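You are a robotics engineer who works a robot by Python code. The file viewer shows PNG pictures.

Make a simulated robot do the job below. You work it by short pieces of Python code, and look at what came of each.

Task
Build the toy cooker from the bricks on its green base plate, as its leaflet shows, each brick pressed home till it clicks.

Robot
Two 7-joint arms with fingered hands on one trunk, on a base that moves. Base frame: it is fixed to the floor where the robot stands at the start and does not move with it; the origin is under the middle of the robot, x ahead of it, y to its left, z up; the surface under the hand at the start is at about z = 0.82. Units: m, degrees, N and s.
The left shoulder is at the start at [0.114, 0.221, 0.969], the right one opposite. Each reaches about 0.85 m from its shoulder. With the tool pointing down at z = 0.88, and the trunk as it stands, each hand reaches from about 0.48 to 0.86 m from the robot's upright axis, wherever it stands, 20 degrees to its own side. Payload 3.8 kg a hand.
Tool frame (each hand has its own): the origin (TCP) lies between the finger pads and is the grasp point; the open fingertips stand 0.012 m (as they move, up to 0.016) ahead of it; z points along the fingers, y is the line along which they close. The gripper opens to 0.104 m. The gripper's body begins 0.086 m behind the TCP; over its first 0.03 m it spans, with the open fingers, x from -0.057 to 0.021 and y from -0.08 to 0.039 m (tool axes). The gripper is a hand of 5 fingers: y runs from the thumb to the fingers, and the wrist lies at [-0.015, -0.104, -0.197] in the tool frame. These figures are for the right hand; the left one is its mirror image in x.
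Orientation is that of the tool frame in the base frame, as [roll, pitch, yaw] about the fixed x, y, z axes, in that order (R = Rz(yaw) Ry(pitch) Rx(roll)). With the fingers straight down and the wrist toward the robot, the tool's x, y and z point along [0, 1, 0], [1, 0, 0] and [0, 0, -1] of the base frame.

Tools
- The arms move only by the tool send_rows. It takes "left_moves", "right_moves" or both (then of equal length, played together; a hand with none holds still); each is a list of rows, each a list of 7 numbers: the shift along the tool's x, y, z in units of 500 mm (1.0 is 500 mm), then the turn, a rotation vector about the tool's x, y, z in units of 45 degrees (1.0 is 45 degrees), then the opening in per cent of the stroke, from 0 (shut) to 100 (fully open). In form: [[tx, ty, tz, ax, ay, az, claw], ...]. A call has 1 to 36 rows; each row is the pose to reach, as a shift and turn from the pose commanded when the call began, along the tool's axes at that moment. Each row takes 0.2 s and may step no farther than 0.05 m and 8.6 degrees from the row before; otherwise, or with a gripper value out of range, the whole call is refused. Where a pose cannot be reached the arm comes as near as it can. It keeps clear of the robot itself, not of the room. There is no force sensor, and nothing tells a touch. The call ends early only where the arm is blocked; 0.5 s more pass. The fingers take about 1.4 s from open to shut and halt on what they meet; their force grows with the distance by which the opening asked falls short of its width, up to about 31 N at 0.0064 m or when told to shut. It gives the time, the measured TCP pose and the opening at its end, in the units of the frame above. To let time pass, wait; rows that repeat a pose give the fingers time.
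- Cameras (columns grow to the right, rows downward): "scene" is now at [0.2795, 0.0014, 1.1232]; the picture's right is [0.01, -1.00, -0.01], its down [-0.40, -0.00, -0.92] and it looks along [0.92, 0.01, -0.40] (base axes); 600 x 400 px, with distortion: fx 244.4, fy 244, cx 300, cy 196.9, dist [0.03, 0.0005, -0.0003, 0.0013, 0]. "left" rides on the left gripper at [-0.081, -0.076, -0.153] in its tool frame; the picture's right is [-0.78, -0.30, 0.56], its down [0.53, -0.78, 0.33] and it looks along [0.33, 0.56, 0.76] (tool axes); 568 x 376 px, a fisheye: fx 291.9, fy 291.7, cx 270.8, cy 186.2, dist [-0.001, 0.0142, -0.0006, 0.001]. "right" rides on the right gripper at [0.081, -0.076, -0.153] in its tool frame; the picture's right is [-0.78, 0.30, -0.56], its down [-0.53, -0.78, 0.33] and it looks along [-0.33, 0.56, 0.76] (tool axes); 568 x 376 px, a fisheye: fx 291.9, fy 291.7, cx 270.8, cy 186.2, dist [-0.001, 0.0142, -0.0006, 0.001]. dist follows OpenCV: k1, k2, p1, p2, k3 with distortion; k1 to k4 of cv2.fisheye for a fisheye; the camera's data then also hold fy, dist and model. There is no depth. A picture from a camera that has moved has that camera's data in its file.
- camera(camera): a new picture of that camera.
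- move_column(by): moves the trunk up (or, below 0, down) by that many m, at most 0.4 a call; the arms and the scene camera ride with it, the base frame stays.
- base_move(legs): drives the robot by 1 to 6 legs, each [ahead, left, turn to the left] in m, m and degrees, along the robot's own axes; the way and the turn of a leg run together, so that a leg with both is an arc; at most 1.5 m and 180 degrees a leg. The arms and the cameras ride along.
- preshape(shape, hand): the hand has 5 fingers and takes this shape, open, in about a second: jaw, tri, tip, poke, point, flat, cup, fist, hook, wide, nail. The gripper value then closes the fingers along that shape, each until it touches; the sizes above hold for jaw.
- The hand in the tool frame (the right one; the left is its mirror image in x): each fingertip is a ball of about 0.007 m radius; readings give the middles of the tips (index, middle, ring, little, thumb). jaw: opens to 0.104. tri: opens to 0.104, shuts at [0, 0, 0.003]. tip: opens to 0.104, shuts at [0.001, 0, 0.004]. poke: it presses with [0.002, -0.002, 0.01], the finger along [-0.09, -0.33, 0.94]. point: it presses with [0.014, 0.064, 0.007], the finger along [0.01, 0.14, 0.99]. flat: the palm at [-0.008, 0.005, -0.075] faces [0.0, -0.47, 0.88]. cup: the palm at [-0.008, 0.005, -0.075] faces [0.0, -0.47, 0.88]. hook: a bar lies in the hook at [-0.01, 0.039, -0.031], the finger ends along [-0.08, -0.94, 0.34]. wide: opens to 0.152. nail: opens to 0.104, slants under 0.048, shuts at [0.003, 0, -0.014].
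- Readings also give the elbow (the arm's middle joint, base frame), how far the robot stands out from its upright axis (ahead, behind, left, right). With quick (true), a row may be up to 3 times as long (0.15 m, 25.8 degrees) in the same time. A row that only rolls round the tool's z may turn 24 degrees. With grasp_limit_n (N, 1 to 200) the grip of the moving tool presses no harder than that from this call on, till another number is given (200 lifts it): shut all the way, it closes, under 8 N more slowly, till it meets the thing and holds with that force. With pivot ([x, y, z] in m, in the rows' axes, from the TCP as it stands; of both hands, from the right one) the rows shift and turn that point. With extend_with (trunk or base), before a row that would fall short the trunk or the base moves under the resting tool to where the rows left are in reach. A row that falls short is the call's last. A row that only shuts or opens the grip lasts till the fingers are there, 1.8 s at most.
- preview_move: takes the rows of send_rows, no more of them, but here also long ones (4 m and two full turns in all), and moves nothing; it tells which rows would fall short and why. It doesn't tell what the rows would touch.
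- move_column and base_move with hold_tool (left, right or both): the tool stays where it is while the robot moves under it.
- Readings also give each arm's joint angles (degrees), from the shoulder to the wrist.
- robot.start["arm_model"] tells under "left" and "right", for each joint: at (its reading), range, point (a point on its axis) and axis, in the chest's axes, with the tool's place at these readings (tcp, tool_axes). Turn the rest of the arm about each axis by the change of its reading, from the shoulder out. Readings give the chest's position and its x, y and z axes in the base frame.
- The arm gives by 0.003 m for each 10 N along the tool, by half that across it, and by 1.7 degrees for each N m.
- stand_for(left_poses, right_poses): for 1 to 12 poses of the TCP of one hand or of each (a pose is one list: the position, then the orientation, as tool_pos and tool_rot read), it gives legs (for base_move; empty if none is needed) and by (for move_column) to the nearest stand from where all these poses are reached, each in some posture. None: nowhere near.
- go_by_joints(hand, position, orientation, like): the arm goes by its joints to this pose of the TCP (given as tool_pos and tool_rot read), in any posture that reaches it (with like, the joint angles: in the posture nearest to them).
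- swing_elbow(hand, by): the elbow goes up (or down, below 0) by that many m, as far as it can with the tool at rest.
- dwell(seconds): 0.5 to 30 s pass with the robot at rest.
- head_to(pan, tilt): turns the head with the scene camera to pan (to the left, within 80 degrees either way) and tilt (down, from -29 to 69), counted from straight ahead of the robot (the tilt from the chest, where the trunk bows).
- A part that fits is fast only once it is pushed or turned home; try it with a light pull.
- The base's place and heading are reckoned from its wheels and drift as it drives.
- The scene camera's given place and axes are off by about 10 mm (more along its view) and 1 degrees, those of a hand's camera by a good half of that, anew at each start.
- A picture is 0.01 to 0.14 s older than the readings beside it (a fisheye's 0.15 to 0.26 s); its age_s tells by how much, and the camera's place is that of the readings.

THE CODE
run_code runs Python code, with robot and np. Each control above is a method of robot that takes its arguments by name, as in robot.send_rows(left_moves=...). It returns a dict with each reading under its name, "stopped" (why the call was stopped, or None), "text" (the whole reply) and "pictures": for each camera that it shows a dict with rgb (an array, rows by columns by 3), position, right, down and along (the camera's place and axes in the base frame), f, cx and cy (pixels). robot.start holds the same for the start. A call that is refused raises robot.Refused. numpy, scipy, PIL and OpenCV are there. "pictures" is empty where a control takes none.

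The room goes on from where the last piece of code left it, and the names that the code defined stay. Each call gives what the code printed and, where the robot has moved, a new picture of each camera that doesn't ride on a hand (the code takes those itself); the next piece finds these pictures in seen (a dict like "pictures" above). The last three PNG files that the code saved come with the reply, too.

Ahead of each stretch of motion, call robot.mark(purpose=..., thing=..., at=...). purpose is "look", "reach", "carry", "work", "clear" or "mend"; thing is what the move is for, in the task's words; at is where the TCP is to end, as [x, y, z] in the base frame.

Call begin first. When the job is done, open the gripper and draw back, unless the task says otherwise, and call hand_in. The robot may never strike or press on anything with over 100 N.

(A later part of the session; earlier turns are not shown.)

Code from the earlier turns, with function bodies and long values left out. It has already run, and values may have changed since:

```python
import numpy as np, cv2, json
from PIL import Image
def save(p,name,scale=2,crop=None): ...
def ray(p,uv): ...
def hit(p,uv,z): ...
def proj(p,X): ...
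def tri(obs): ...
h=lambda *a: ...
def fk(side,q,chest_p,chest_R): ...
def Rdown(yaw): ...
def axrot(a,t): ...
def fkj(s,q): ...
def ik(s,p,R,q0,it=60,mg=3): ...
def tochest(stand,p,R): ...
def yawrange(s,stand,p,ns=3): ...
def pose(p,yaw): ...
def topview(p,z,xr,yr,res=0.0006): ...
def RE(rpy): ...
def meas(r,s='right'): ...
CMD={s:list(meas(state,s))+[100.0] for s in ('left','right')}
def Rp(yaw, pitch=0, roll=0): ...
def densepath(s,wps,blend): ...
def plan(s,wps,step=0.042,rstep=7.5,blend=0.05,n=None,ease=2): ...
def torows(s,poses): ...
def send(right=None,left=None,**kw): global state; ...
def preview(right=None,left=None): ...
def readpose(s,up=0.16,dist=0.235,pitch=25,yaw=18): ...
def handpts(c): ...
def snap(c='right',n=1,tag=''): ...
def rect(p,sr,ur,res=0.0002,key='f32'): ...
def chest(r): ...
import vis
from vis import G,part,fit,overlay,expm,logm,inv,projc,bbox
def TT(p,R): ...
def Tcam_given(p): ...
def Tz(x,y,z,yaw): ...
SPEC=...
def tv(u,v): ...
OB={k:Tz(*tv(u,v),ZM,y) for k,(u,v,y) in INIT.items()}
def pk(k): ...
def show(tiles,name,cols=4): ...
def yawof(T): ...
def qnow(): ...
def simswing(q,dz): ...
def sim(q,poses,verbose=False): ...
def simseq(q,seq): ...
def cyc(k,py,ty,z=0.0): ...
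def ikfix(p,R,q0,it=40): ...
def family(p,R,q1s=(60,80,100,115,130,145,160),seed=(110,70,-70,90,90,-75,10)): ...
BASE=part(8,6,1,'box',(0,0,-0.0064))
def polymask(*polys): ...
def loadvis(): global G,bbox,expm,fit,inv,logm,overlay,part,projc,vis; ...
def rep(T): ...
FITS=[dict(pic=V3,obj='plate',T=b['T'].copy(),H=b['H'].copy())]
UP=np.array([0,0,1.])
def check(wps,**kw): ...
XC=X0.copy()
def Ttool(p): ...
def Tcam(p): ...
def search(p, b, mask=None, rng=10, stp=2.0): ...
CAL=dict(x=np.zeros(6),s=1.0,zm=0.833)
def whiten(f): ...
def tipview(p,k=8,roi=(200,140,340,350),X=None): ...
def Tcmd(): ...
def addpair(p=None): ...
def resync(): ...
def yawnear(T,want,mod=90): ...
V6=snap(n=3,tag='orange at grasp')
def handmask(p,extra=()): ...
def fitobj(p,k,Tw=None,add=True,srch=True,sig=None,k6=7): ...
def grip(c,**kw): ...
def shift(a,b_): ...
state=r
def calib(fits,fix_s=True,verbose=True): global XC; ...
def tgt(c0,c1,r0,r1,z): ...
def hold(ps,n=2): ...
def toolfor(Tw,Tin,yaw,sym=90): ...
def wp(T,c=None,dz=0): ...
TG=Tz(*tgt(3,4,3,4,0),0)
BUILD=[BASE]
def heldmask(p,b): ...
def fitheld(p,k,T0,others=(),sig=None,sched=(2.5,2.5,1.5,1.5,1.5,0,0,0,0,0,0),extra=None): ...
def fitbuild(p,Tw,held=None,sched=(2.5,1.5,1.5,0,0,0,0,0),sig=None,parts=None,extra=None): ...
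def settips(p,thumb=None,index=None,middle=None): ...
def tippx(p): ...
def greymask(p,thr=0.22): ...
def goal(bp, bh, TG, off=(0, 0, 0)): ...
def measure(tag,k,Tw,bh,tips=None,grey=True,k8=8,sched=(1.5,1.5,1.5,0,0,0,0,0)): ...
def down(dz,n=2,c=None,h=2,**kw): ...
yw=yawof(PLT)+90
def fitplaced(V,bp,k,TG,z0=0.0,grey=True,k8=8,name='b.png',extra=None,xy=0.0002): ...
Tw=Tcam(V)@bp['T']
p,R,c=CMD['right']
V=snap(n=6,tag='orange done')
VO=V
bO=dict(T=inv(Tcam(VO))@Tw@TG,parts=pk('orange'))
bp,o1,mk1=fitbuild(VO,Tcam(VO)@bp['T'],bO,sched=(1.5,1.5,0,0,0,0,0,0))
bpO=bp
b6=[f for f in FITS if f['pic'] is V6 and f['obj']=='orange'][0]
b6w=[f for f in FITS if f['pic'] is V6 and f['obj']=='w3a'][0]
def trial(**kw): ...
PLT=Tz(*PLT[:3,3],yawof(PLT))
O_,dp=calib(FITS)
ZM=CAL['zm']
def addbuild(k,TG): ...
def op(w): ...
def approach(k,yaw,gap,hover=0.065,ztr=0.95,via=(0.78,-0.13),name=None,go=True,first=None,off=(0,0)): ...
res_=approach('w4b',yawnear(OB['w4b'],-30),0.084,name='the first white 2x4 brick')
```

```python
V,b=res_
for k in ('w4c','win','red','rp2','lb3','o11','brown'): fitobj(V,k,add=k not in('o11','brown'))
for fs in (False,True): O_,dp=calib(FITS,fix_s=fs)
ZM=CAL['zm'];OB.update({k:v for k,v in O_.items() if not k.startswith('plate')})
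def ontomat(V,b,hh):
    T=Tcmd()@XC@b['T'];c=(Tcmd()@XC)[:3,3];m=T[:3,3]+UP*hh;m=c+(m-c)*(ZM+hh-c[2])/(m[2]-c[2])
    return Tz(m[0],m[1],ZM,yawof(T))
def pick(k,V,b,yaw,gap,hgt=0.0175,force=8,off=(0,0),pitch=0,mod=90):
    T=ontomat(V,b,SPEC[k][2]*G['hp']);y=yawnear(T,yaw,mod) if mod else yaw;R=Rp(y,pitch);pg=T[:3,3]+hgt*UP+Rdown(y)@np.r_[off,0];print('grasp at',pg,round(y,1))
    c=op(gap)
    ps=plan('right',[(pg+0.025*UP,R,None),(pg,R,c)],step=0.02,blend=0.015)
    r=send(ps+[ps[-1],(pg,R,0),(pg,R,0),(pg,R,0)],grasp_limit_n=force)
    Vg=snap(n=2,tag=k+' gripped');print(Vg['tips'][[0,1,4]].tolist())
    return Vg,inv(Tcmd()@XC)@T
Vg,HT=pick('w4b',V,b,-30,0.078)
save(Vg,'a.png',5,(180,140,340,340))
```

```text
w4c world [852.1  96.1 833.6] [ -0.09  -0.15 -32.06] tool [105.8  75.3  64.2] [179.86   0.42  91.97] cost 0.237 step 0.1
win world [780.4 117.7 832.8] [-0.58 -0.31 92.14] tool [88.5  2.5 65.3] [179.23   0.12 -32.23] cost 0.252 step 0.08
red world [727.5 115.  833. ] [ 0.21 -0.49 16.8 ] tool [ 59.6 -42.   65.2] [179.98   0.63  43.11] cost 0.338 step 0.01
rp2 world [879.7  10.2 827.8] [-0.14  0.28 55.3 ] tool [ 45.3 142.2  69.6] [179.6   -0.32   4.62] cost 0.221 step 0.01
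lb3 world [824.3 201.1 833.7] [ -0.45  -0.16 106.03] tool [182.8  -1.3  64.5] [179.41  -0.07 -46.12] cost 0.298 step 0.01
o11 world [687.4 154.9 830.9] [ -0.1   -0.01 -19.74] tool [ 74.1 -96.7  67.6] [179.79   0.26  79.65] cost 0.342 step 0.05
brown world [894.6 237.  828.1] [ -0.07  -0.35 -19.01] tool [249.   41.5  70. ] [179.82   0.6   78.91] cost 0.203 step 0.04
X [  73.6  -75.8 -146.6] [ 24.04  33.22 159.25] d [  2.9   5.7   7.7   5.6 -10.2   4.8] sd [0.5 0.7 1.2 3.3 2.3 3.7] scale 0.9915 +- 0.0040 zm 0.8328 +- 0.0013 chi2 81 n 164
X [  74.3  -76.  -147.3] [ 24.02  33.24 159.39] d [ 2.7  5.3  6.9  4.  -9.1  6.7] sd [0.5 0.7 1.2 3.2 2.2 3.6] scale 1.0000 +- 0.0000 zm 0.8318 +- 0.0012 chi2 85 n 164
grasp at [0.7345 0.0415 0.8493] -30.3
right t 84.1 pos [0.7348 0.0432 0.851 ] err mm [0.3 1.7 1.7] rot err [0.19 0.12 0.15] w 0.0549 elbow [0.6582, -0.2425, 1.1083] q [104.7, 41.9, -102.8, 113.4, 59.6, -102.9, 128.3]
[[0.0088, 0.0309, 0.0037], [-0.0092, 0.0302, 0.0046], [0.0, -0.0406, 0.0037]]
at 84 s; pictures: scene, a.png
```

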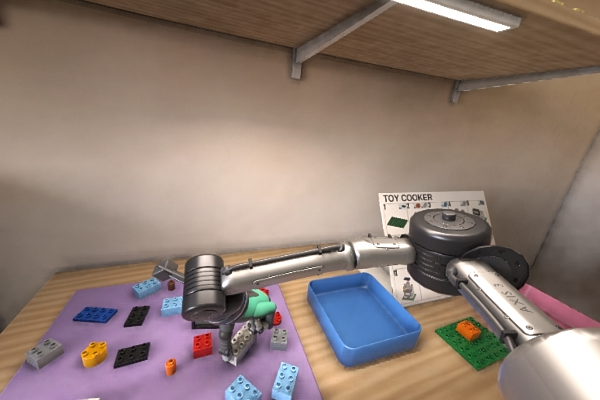

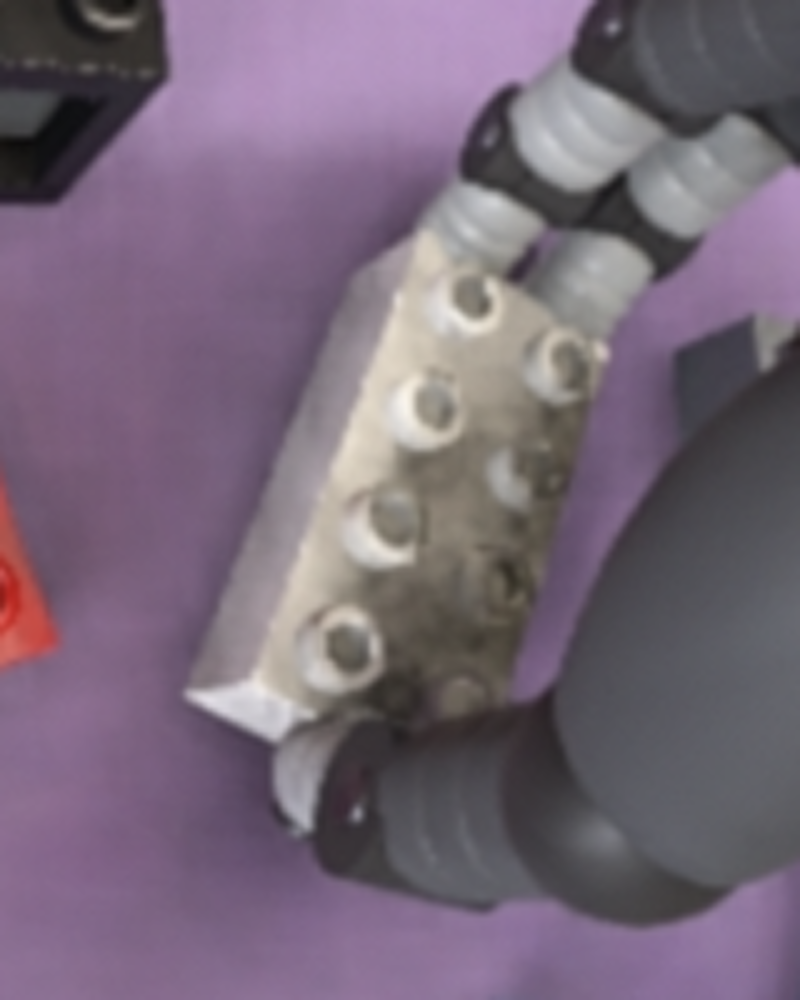

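```python
def autotips(V,bh,k,shape='tri'):
    # where the tips must be, from the held brick's pose
    Tin=XC@bh['T'];hx,hy,hz=vis.dims(pk(k)[0]);Rb=Tin[:3,:3];half=abs(Rb[1,0])*hx+abs(Rb[1,1])*hy if SPEC[k][3]!='round' else hx
    half=min(half,max(hx if abs(Rb[1,0])>0.7 else hy,0));c=(Tin@np.r_[0,0,hz*0.7,1])[:3]
    t=V['tips'].copy();t[0]=[0.0085,c[1]+half+0.003,0.004];t[4]=[0,c[1]-half-0.005,0.003]
    if t[1][2]>-0.02:t[1]=[-0.009,c[1]+half+0.003,0.004]
    else: t[0][0]=0.001
    V['tpx']=projc(V,t@inv(XC)[:3,:3].T+inv(XC)[:3,3])
def heldonly(V,k,HT,grey=False,name='a.png'):
    bh=dict(T=HT,parts=pk(k));autotips(V,bh,k)
    bh,o,mk=fitheld(V,k,HT,extra=greymask(V) if grey else None,sched=(2.5,2.5,2.5,1.5,1.5,1.5,0,0,0,0));autotips(V,bh,k)
    if name:show(list(overlay(V,[bh],o['roi'],6,mk,1.1)),name)
    return bh
def measure(tag,k,Tw,bh,grey=False,k8=6,sched=(2.5,1.5,1.5,1.5,0,0,0,0,0,0),bsched=(2.5,1.5,1.5,0,0,0,0),gain=1.2,extra=None):
    V=snap(n=3,tag=tag);autotips(V,bh,k)
    bp,o1,mk1=fitbuild(V,Tw,bh,sched=bsched,extra=extra)
    ex_=greymask(V) if grey else None
    if extra is not None: ex_=extra if ex_ is None else ex_|extra
    bh,o2,mk2=fitheld(V,k,bh['T'],[bp],extra=ex_,sched=sched)
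    roi=np.array(o2['roi'])+[-25,-8,8,12];roi=list(np.clip(roi,0,[568,376,568,376]))
    im,ov=overlay(V,[bp,bh],roi,k8,mk2,gain);show([im,ov],'b.png')
    print('REL',rep(inv(bp['T']@TG)@bh['T']));return V,bp,bh
def carry(k,bh,TG0,yaw,off,name,sym=180,lift=0.09,via=(0.78,-0.13),ztr=0.96,above=0.05):
    global TG
    Tin=XC@bh['T'];Th,sa=toolfor(PLT@TT(off,np.eye(3))@TG0,Tin,yaw,sym);TG=TG0@Tz(0,0,0,sa)
    p0,R0,c=CMD['right'];y0=yawof(Tcmd())-90
    ps=hold(plan('right',[(p0+lift*UP,R0,c),(np.r_[via,ztr],Rdown((y0+yaw)/2),c),wp(Th,c,above+0.03),wp(Th,c,0.012),wp(Th,c)],blend=0.06,ease=2))
    print(len(ps),sim(qnow(),ps)[1]);t=robot.preview_move(right_moves=torows('right',ps[:36]))['text'].split('\n')[0];print(t)
    if not t.startswith('every row'): raise RuntimeError('not in reach')
    robot.mark(purpose='carry',thing=name,at=[float(x) for x in Th[:3,3]-PLT[:3,:3]@np.array(off)])
    return send(ps)
bh=heldonly(Vg,'w4b',HT)
r=carry('w4b',bh,Tz(*tgt(1,2,1,4,0),90),19,(-0.009,0,0.013),'the first white 2x4 brick')
V,bp,bh=measure('w4b over','w4b',PLT,bh);addpair();addpair(V)
```

```text
held w4b tool [ 2.5 -1.1 18.7] [-169.75   -6.03   94.63] cost 0.762 sd [ 0.98  0.74  0.94 14.02 12.39  8.37] step [ 0.05  0.1  -0.01  7.15 -1.39 -0.28]
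19 bad 0 minelbow 1.025 margin 7 end elbow [ 0.299 -0.472  1.025] q [ 121  139 -106  118   80  -52  -23]
every row is in reach
right t 88.4 pos [ 0.7466 -0.4279  0.8611] err mm [-0.1  0.7  0.5] rot err [-0.07  0.16  0.  ] w 0.0 elbow [0.2992, -0.4688, 1.0187] q [124.0, 139.5, -106.8, 117.2, 78.7, -53.9, -22.7]
build world [ 761.8 -468.3  829.3] [  0.31  -0.41 -70.63] cost 0.222 sd [0.1  0.08 0.12 1.98 1.56 0.89] step [ 0.01  0.01 -0.    0.15 -0.1   0.11]
held w4b tool [ 1.3  3.2 21.6] [-173.85   -2.3    95.7 ] cost 0.795 sd [ 0.64  0.57  0.8  14.53 10.29  7.83] step [ 0.6  -0.23 -0.7   0.55 -4.69  1.2 ]
REL [ 4.   9.2 11.2] [-3.57 -3.24 -0.3 ]
at 88 s; pictures: scene, a.png, b.png
```

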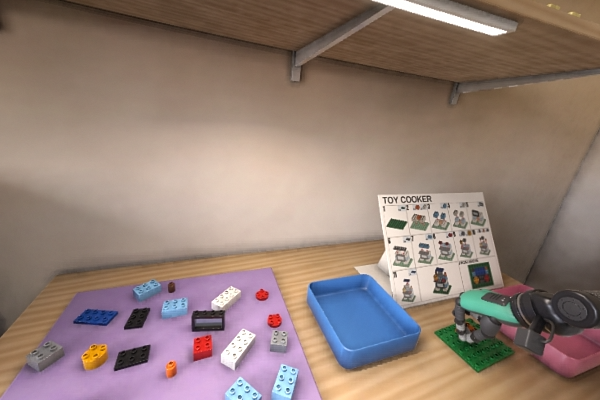

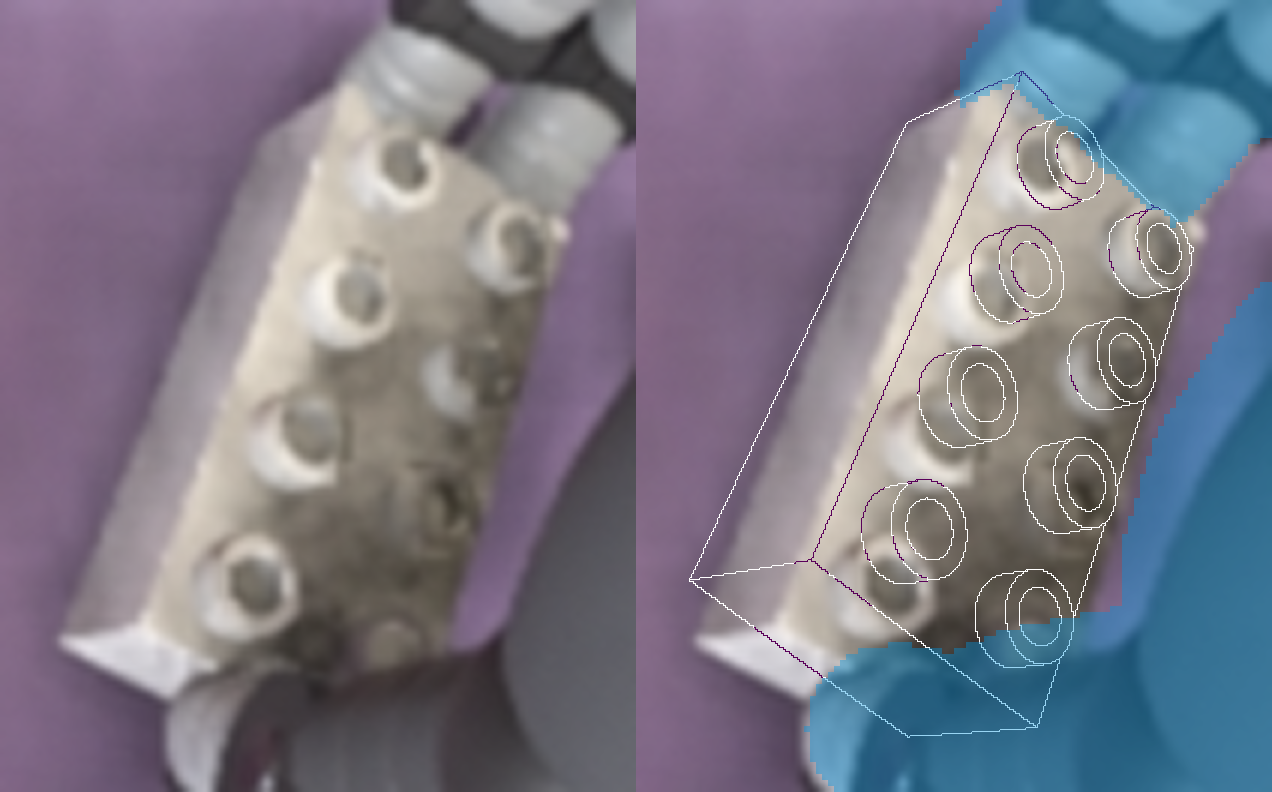

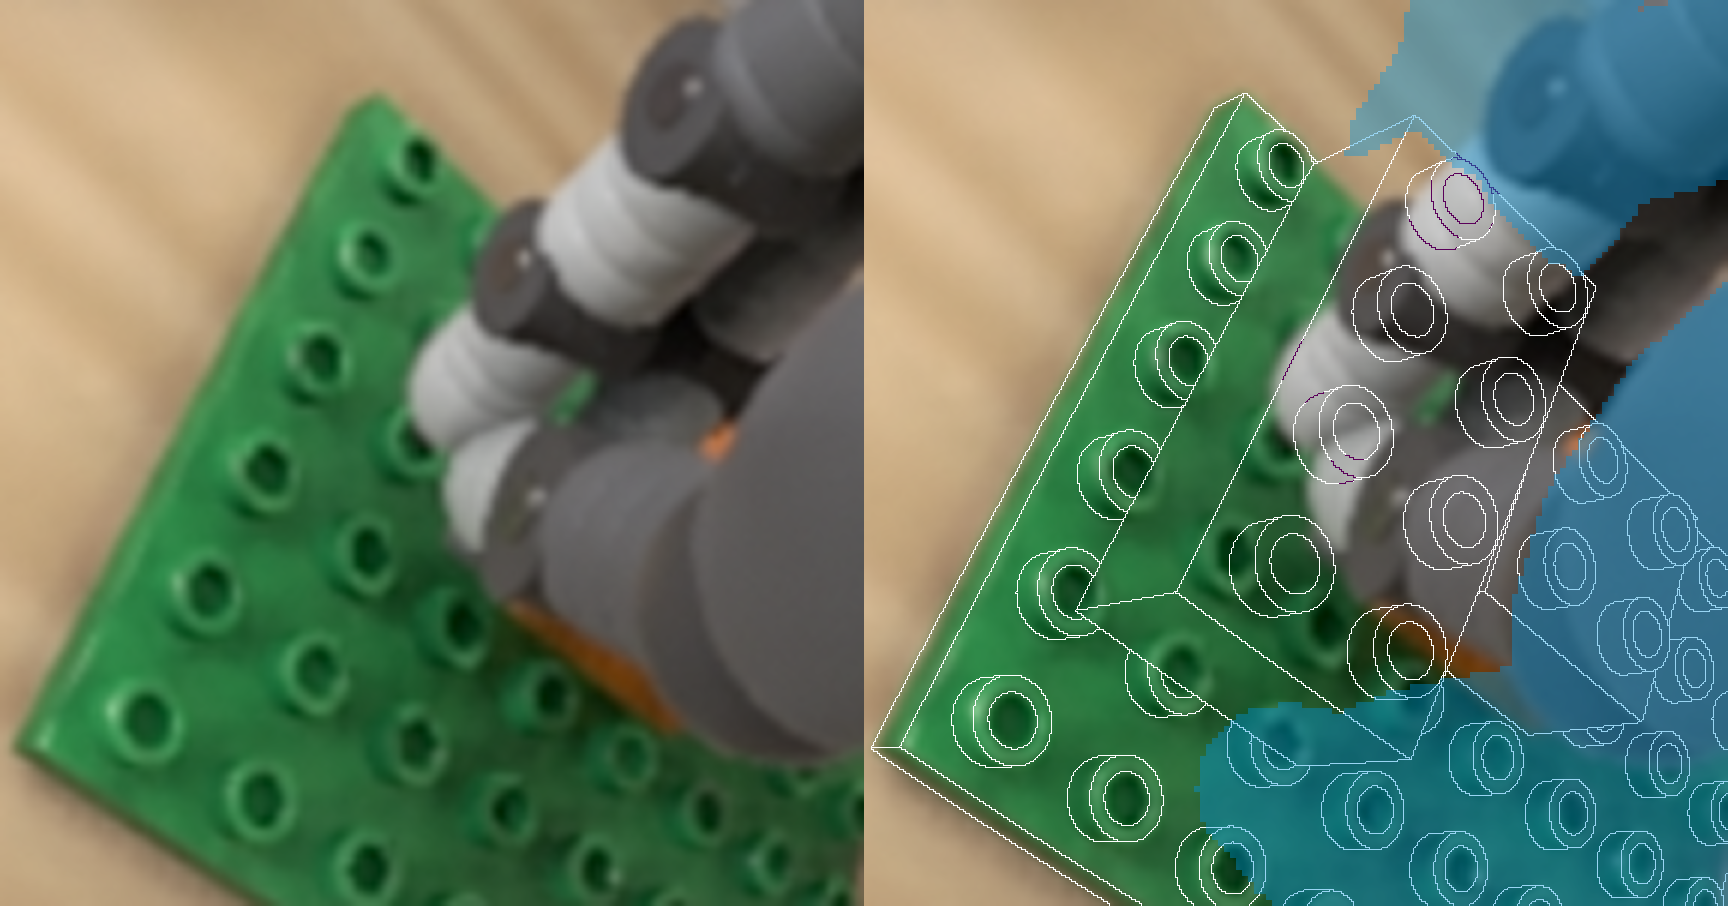

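```python
PLT=Tcam(V)@bp['T'];PLT=Tz(*PLT[:3,3],yawof(PLT));Vempty=V
T0=inv(XC)@TT([0,-0.005,0.0015],np.eye(3))@XC@HT
bh=dict(T=T0,parts=pk('w4b'));autotips(Vg,bh,'w4b')
bh,o,mk=fitheld(Vg,'w4b',T0,sig=[0.004,0.004,0.003,0.02,0.02,0.1]);Vg2=dict(Vg);Vg2.pop('tpx')
bw,_=fitobj(Vg2,'red',add=False);bw,_=fitobj(Vg2,'win',add=False)
show([overlay(Vg,[bh],(200,150,330,330),6,None,1.1)[1],tipview(Vg,6,(200,150,330,330))],'a.png')
print(rep(Ttool(Vg)))
Sn=snap('scene',n=3);save(Sn,'b.png',6,(150,280,320,400))
```

```text
held w4b tool [ 0.7 -3.7 16.9] [179.92   0.45  89.4 ] cost 0.545 sd [0.21 0.22 0.32 7.16 5.33 3.11] step [ 0.    0.01 -0.01  0.27 -0.33  0.16]
red world [728.3 114.6 833.1] [ 0.03 -0.64 16.83] tool [ 59.7 -41.7  18.8] [179.82   0.62  43.12] cost 0.332 step 0.0
win world [781.2 117.3 833.3] [-0.7   0.03 92.03] tool [88.5  2.7 18.6] [179.28  -0.24 -32.08] cost 0.221 step 0.0
[734.5  42.  851.7] [-179.87   -0.16   59.96]
at 88 s; pictures: a.png, b.png
```

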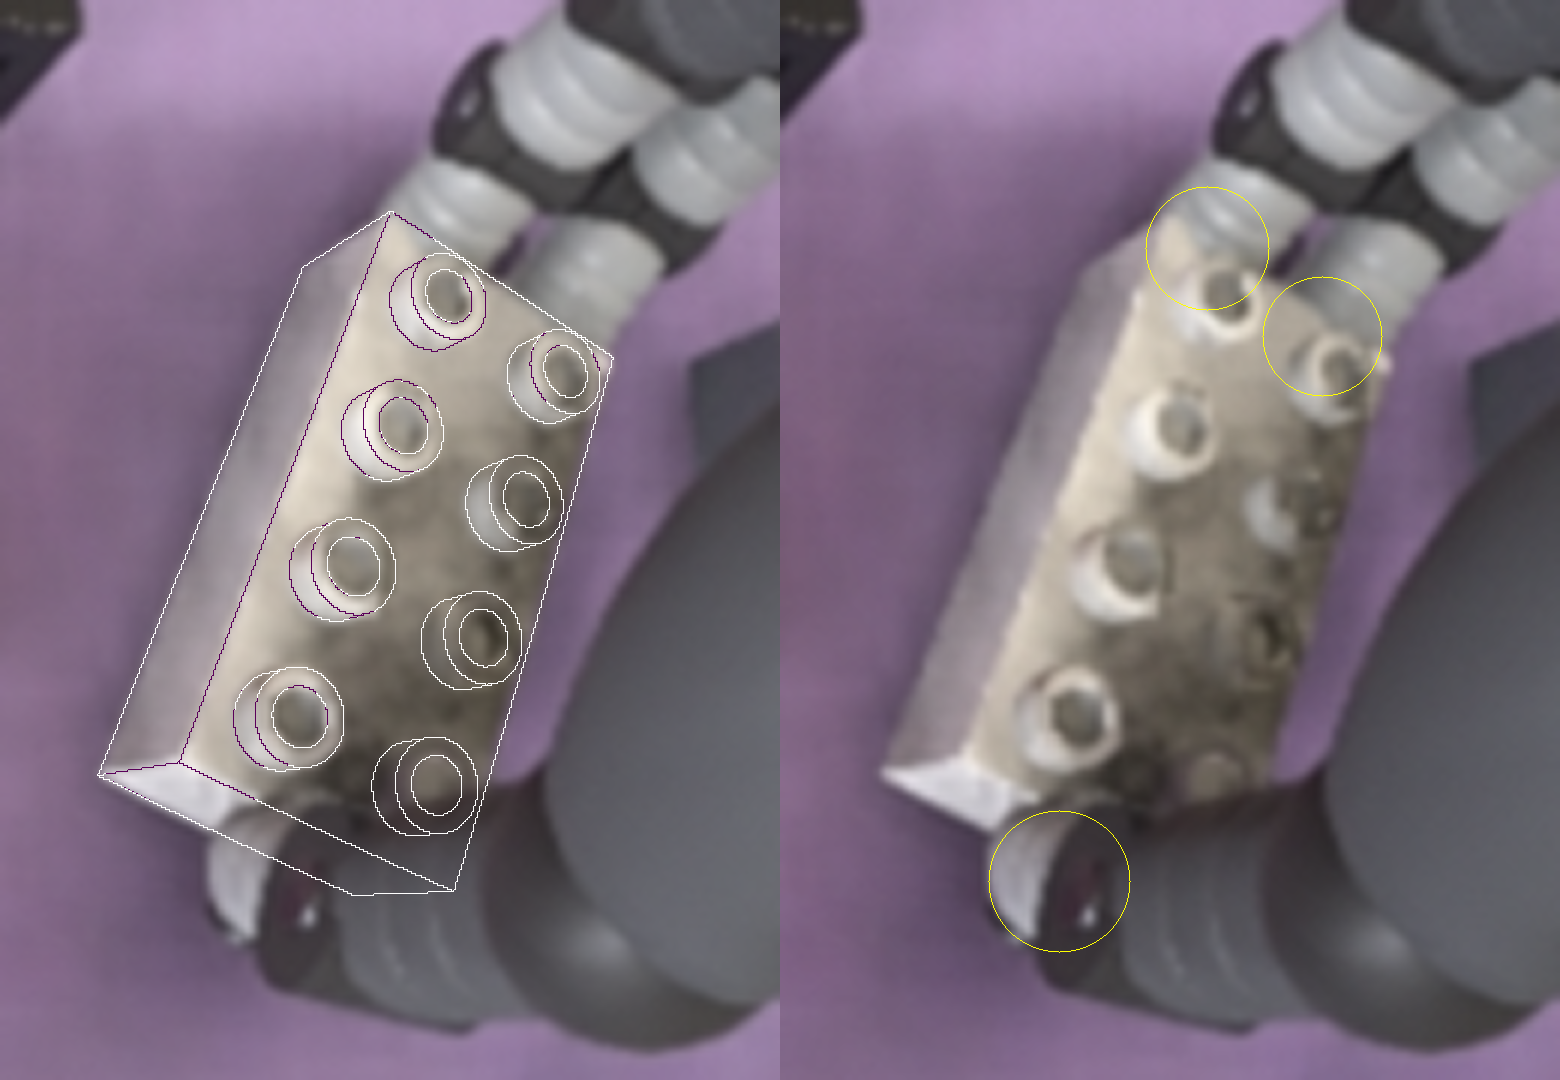

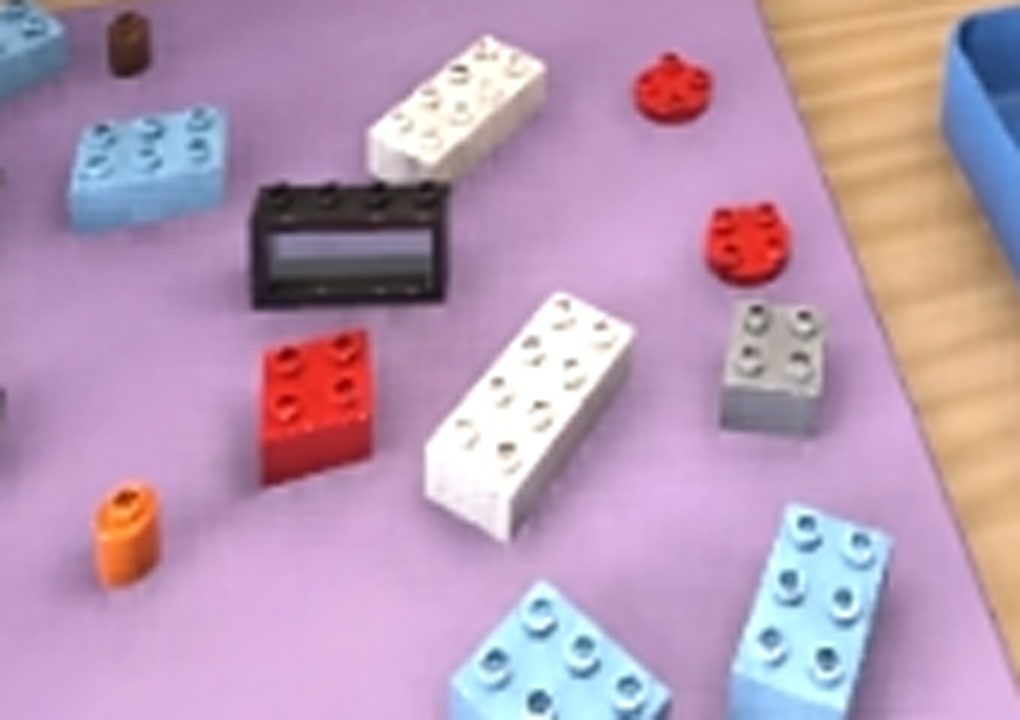

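```python
Sn=snap('scene',n=8);print(state['right_fingertips'])
Ts=Tcam_given(Sn);bs=dict(T=inv(Ts)@PLT,parts=BUILD,sig=[0.03]*3+[0.02,0.02,0.05])
mks=np.zeros((400,600),np.uint8);cv2.fillPoly(mks,[np.array([(452,280),(452,340),(468,344),(485,345),(510,335),(560,360),(560,280)],np.int32)],1)
c=hit(Sn,[(436,331),(480,371),(514,354)],0.829);print(c, (PLT@np.array([[-0.064,0.048,0,1],[-0.064,-0.048,0,1],[0.064,-0.048,0,1]]).T).T[:,:3])
T=PLT.copy();T[:3,3]=(c[0]+c[2])/2;bs['T']=inv(Ts)@T
o=fit(Sn,[bs],mks>0,sched=(1.5,1.5,1.5,0,0,0,0,0,0,0));print(rep(Ts@bs['T']),o['cost'],np.sqrt(np.diag(bs['C']))*1000)
roi=(430,300,520,378);k=12;im,ov=overlay(Sn,[bs],roi,k,None,1.2)
Ttp=inv(XC@bp['T'])  # plate <- tool
for t in np.array(state['right_fingertips'])[[0,1,4]]:
    c=(bs['T']@Ttp@np.r_[t,1])[:3];uv=(projc(Sn,c)[0]-roi[:2]+0.5)*k-0.5;rr=0.007/c[2]*Sn['f']*k
    cv2.circle(im,(int(uv[0]),int(uv[1])),int(rr),(255,255,0),1)
Image.fromarray(im).save('a.png');Image.fromarray(ov).save('b.png')
```

```text
[[0.0072, 0.0012, 0.0042], [-0.0084, 0.0019, 0.0027], [-0.0252, -0.0077, -0.0595], [-0.0363, -0.0073, -0.0663], [0.0004, -0.0058, 0.0021]]
[[ 0.8018 -0.3991  0.829 ]
 [ 0.7123 -0.4305  0.829 ]
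 [ 0.7494 -0.5399  0.829 ]] [[ 0.7858 -0.392   0.8293]
 [ 0.6952 -0.4239  0.8293]
 [ 0.7377 -0.5446  0.8293]]
[ 780.3 -473.5  827. ] [ -0.63   0.4  -70.79] 0.34087247503227 [1.2672 0.4709 0.9591 4.4238 4.2774 2.9848]
at 88 s; pictures: a.png, b.png
```

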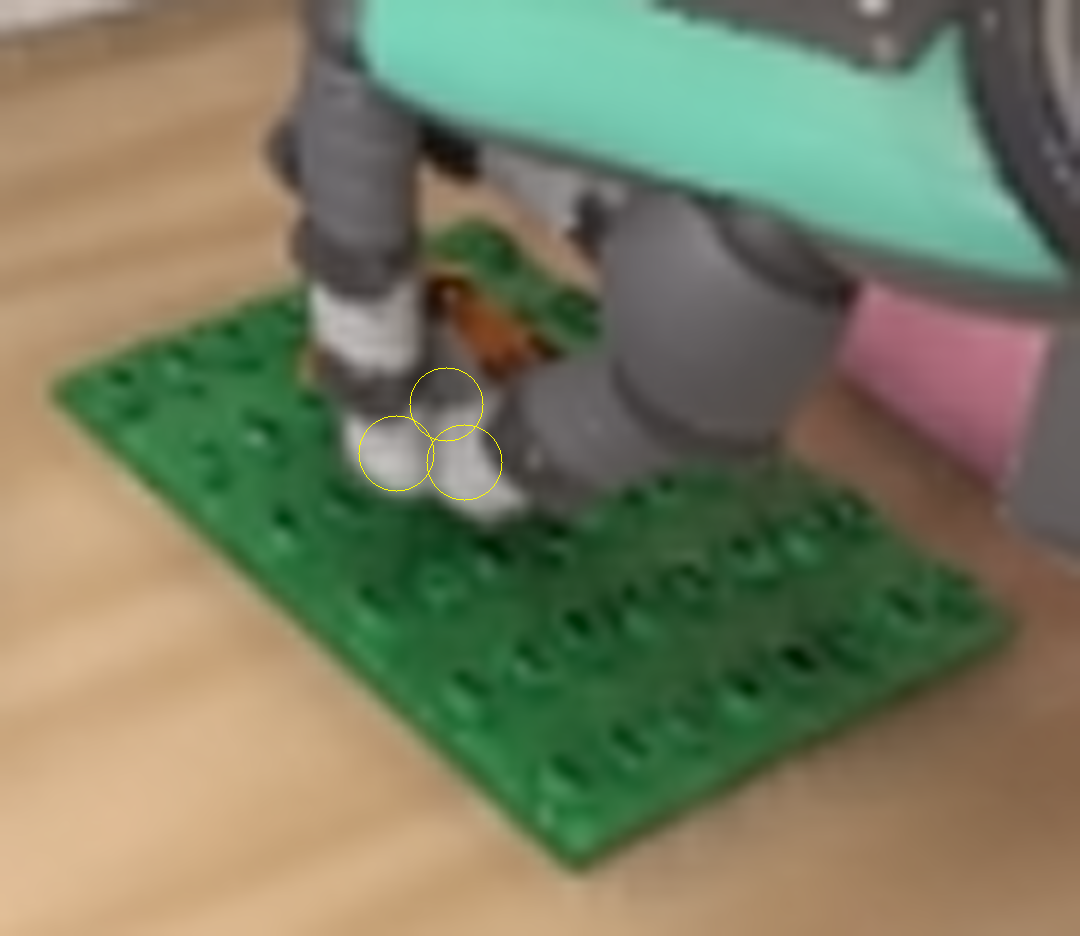

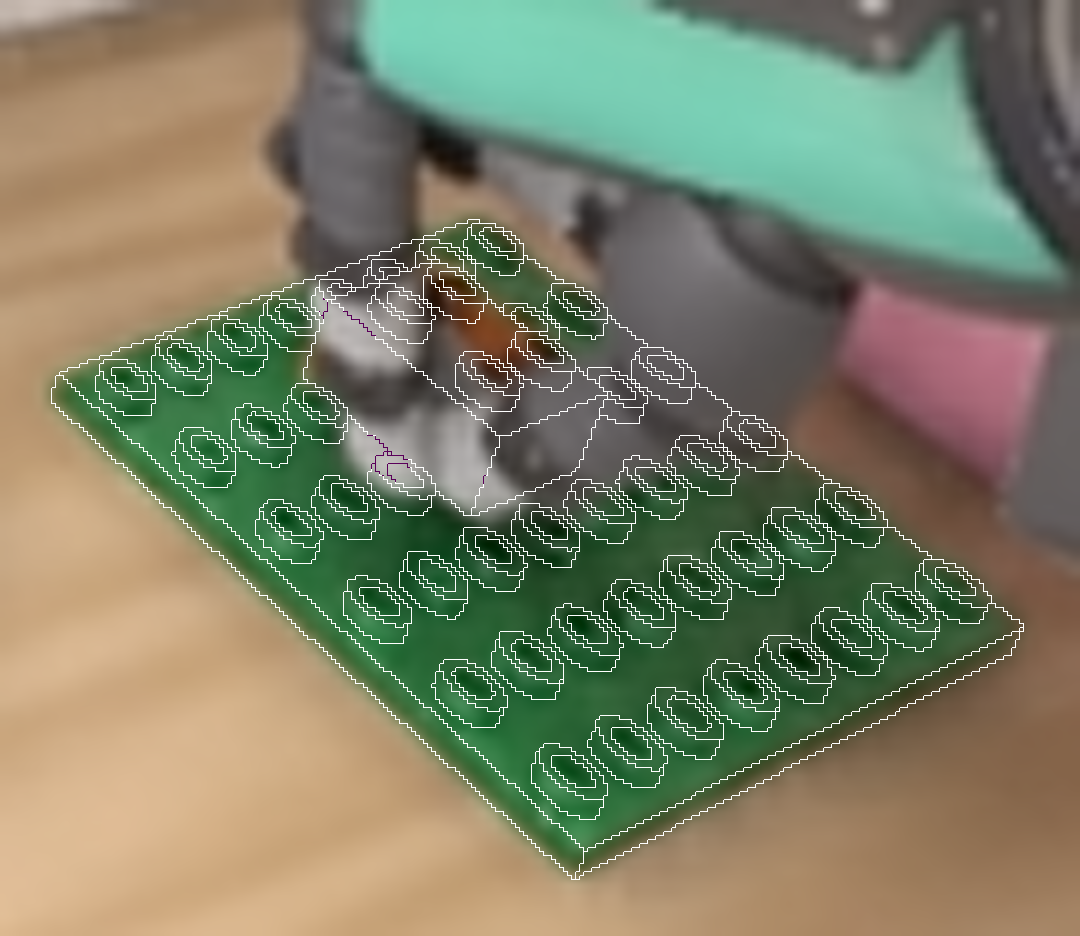

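```python
OB['w4b']=Tz(*(Ttool(Vg)@XC@bh['T'])[:2,3],ZM,yawof(Ttool(Vg)@XC@bh['T']))
for f in FITS:
    if f['obj']=='w4b':f['obj']='w4b_old'
_mark=robot.mark
def approach(k,yaw,gap,hover=0.06,ztr=0.95,via=(0.78,-0.13),name=None,go=True,first=None,off=(0,0),purpose='reach',pitch=0):
    p=OB[k][:3,3].copy();p[2]=ZM;R=Rp(yaw,pitch);p=p+Rdown(yaw)@np.r_[off,0];y0=yawof(Tcmd())-90
    p0=CMD['right'][0];c=op(gap);wps=[]
    if first is not None: wps+=first
    elif p0[2]<ztr-0.02: wps.append((np.r_[p0[:2],ztr],CMD['right'][1],None))
    wps+=[(np.r_[via,ztr+0.01],Rdown((y0+yaw)/2),c),(p+(hover+0.045)*UP,R,c),(p+hover*UP,R,c)]
    ps=hold(plan('right',wps,blend=0.07));txt=sim(qnow(),ps)[1];print(len(ps),txt)
    t=robot.preview_move(right_moves=torows('right',ps[:36]))['text'].split('\n')[0];print(t)
    if not go or not t.startswith('every row'): return None
    robot.mark(purpose=purpose,thing=name or k,at=[float(x) for x in p+0.014*UP])
    send(ps);V=snap(n=3,tag=k+' hover');addpair();addpair(V);resync()
    b,t=fitobj(V,k);show([cv2.resize(V['rgb'],None,fx=1.4,fy=1.4),t],'a.png',2)
    return V,b
V,b=approach('w4b',yawnear(OB['w4b'],-30),0.084,name='the first white 2x4 brick, which slipped from the fingers',purpose='mend')
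```

```text
18 bad 0 minelbow 1.017 margin 8 end elbow [ 0.656 -0.243  1.132] q [ 109   42 -101  114   64 -105  127]
every row is in reach
right t 92.2 pos [0.7325 0.0451 0.8924] err mm [0.8 0.6 0.6] rot err [-0.09  0.05  0.24] w 0.0859 elbow [0.6539, -0.2396, 1.1395] q [110.7, 41.5, -103.2, 114.1, 64.9, -104.0, 126.8]
w4b world [725.   48.9 834.1] [  0.16  -0.36 -29.  ] tool [-0.6 -6.9 57.5] [-179.76    0.46   89.84] cost 0.468 step 0.01
at 92 s; pictures: scene, a.png
```

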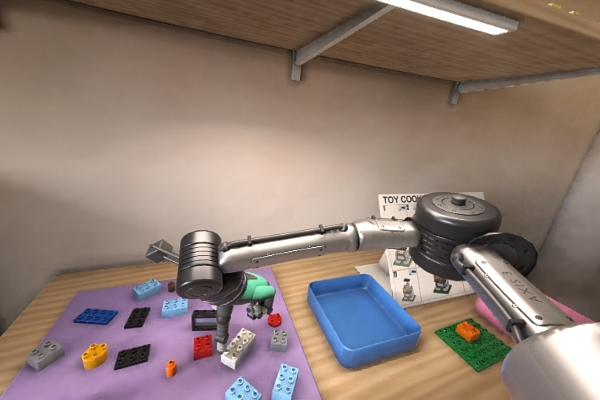

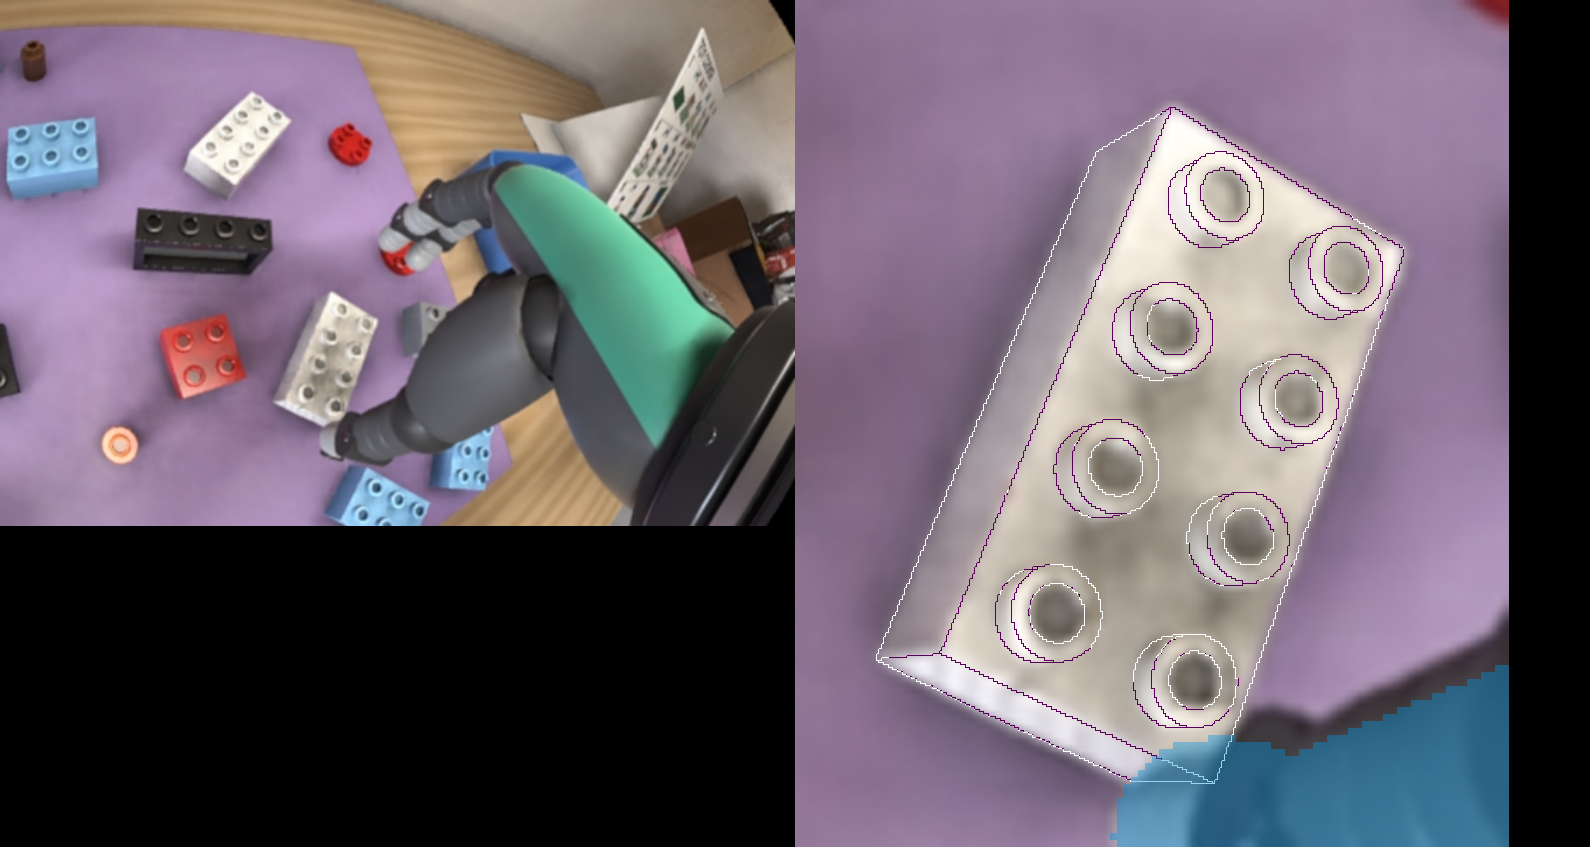

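```python
Vg,HT=pick('w4b',V,b,-30,0.078,hgt=0.0135,force=4,off=(0,0.001))
def heldonly(V,k,HT,grey=False,name='a.png',srch=True,sig=None,k6=6):
    bh=dict(T=HT,parts=pk(k));autotips(V,bh,k)
    if srch:
        search(V,bh,None,rng=9);autotips(V,bh,k)
    bh,o,mk=fitheld(V,k,bh['T'],extra=greymask(V) if grey else None,sched=(2.5,2.5,1.5,1.5,1.5,0,0,0,0,0),sig=sig or [0.004,0.004,0.004,0.06,0.06,0.1]);autotips(V,bh,k)
    if name:show(list(overlay(V,[bh],o['roi'],k6,mk,1.1)),name)
    return bh
bh=heldonly(Vg,'w4b',HT)
```

```text
grasp at [0.7265 0.0458 0.8453] -29.3
right t 95.3 pos [0.7266 0.0467 0.8474] err mm [0.1 0.9 2.1] rot err [ 0.    0.   -0.02] w 0.0543 elbow [0.6574, -0.2347, 1.1207] q [107.5, 40.3, -106.9, 114.0, 61.2, -100.9, 130.5]
[[0.0092, 0.0305, 0.0045], [-0.0082, 0.0306, 0.0053], [-0.0001, -0.0409, 0.0027]]
held w4b tool [ 1.6 -3.3 11.8] [179.78   0.37  90.66] cost 0.549 sd [0.22 0.23 0.31 7.34 5.21 2.97] step [ 0.01 -0.01 -0.05  0.13 -0.65 -0.28]
at 95 s; pictures: scene, a.png
```

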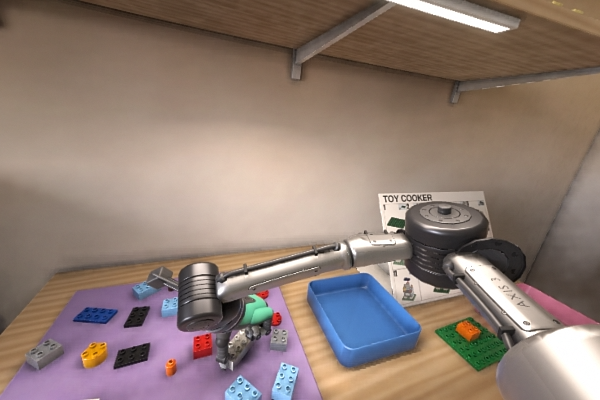

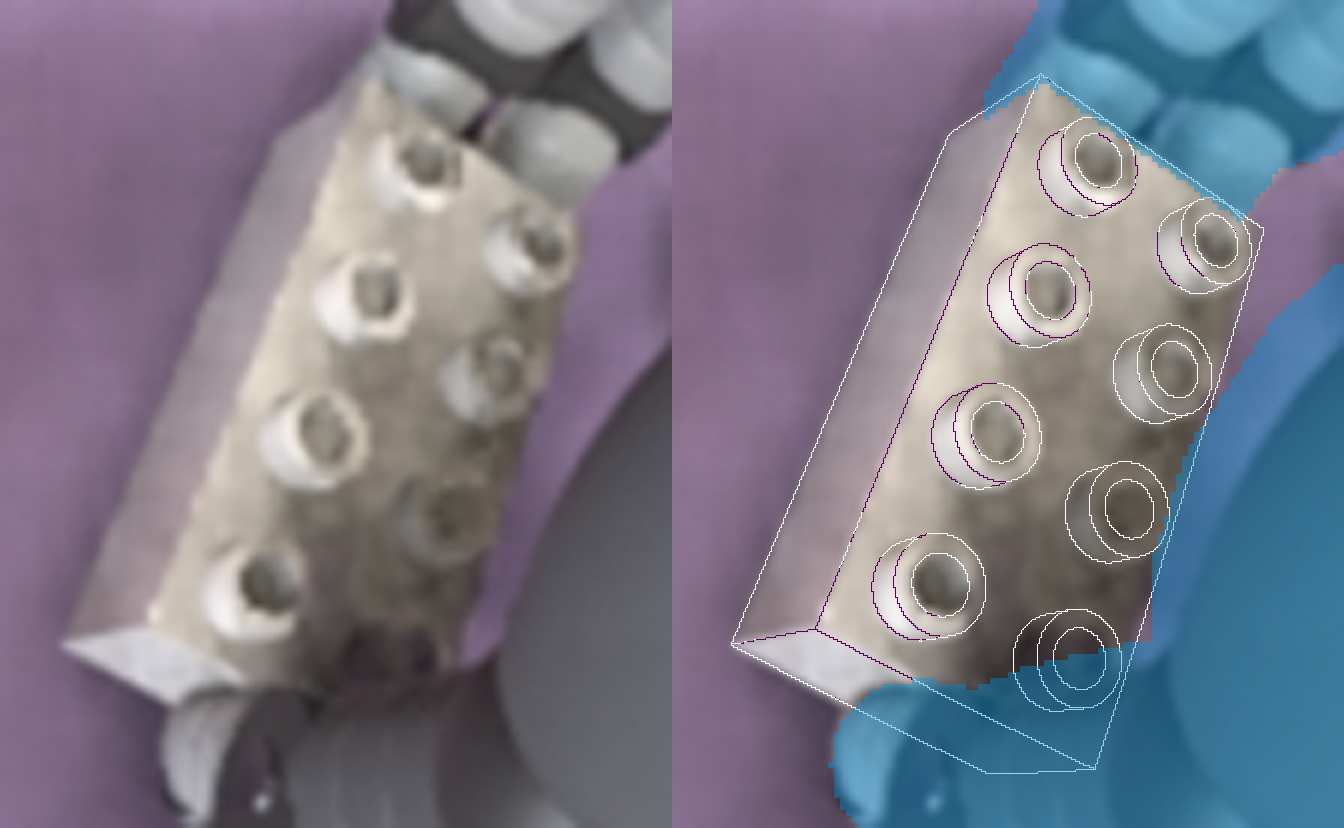

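```python
def lift(k,bh,dz=0.03,grey=False,name=''):
    p,R,c=CMD['right']
    r=send(hold([(p+UP*z,R,c) for z in (0.004,0.012,dz-0.008,dz)],2))
    V=snap(n=2,tag=k+' lifted');print(V['tips'][[0,1,4]].tolist())
    return V,heldonly(V,k,bh['T'],grey=grey)
robot.mark(purpose='carry',thing='the first white 2x4 brick',at=[0.75,-0.44,0.845])
Vl,bh=lift('w4b',bh)
```

```text
right t 97.0 pos [0.7244 0.0461 0.8751] err mm [-2.1  0.3 -0.2] rot err [-0.04  0.14 -0.02] w 0.0428 elbow [0.6578, -0.2396, 1.133] q [110.3, 40.9, -105.2, 114.8, 64.2, -102.7, 128.9]
[[0.0089, 0.0113, 0.0037], [-0.0091, 0.0302, 0.0036], [-0.0001, -0.0394, 0.0026]]
held w4b tool [-2.8  0.5 12.1] [-177.65   -2.51   91.58] cost 0.972 sd [ 0.87  0.55  1.04 15.87 17.57 10.53] step [-0.03  0.   -0.16  1.86  6.8  -1.24]
at 98 s; pictures: scene, a.png
```

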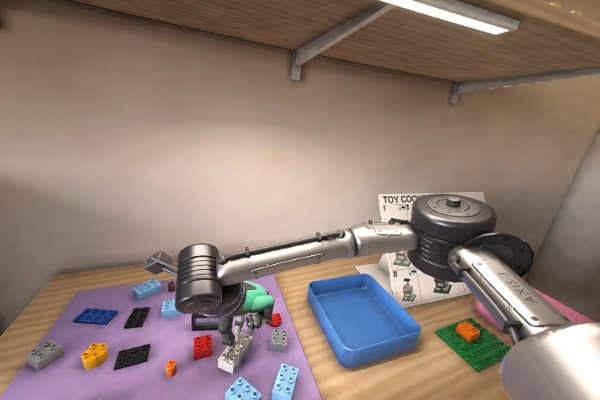

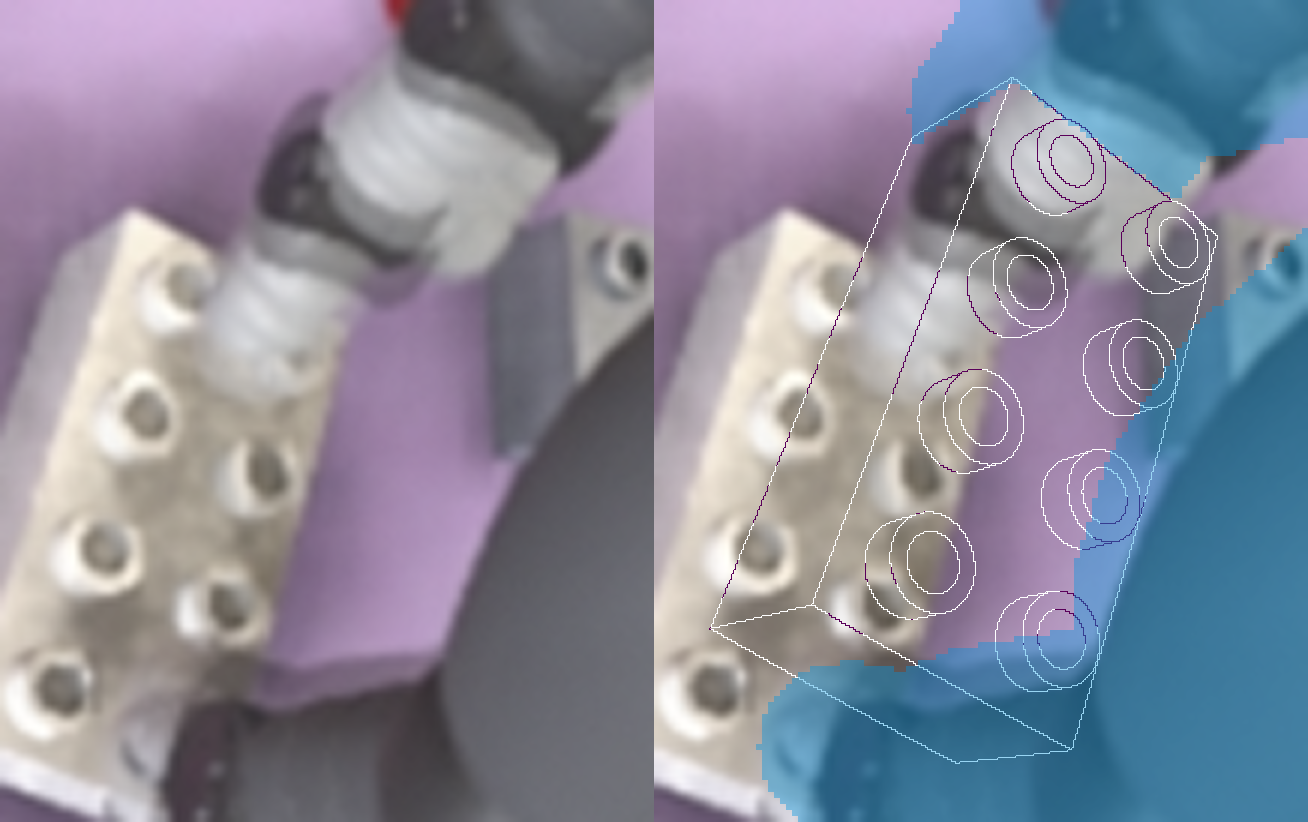

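```python
Vn=snap(n=1,tag='after slip 2');print(Vn['position'])
def ontoplane(p,uv,x):
    D=vis.raytab(p)[int(uv[1]*3+1),int(uv[0]*3+1)];d=XC[:3,:3]@D;o=XC[:3,3];return np.round((o+d*(x-o[0])/d[0])*1000,1)
t=[cv2.resize(p['rgb'][100:350,200:400],None,fx=4,fy=4,interpolation=cv2.INTER_CUBIC) for p in (V6,Vn)]
for im in t:
    for u in range(200,400,20):cv2.putText(im,str(u),((u-200)*4-12,12),0,0.4,(255,255,0),1);cv2.line(im,((u-200)*4+2,14),((u-200)*4+2,22),(255,255,0),1)
    for v in range(120,350,20):cv2.putText(im,str(v),(0,(v-100)*4+6),0,0.4,(255,255,0),1);cv2.line(im,(26,(v-100)*4+2),(34,(v-100)*4+2),(255,255,0),1)
show(t,'a.png',2)
show([cv2.resize(x[150:330,190:330].astype(np.uint8),None,fx=4,fy=4,interpolation=cv2.INTER_CUBIC) for x in Vl['ims']+[Vg['f32']]],'b.png',3)
```

```text
[0.6987 0.1539 1.0285]
at 99 s; pictures: a.png, b.png
```

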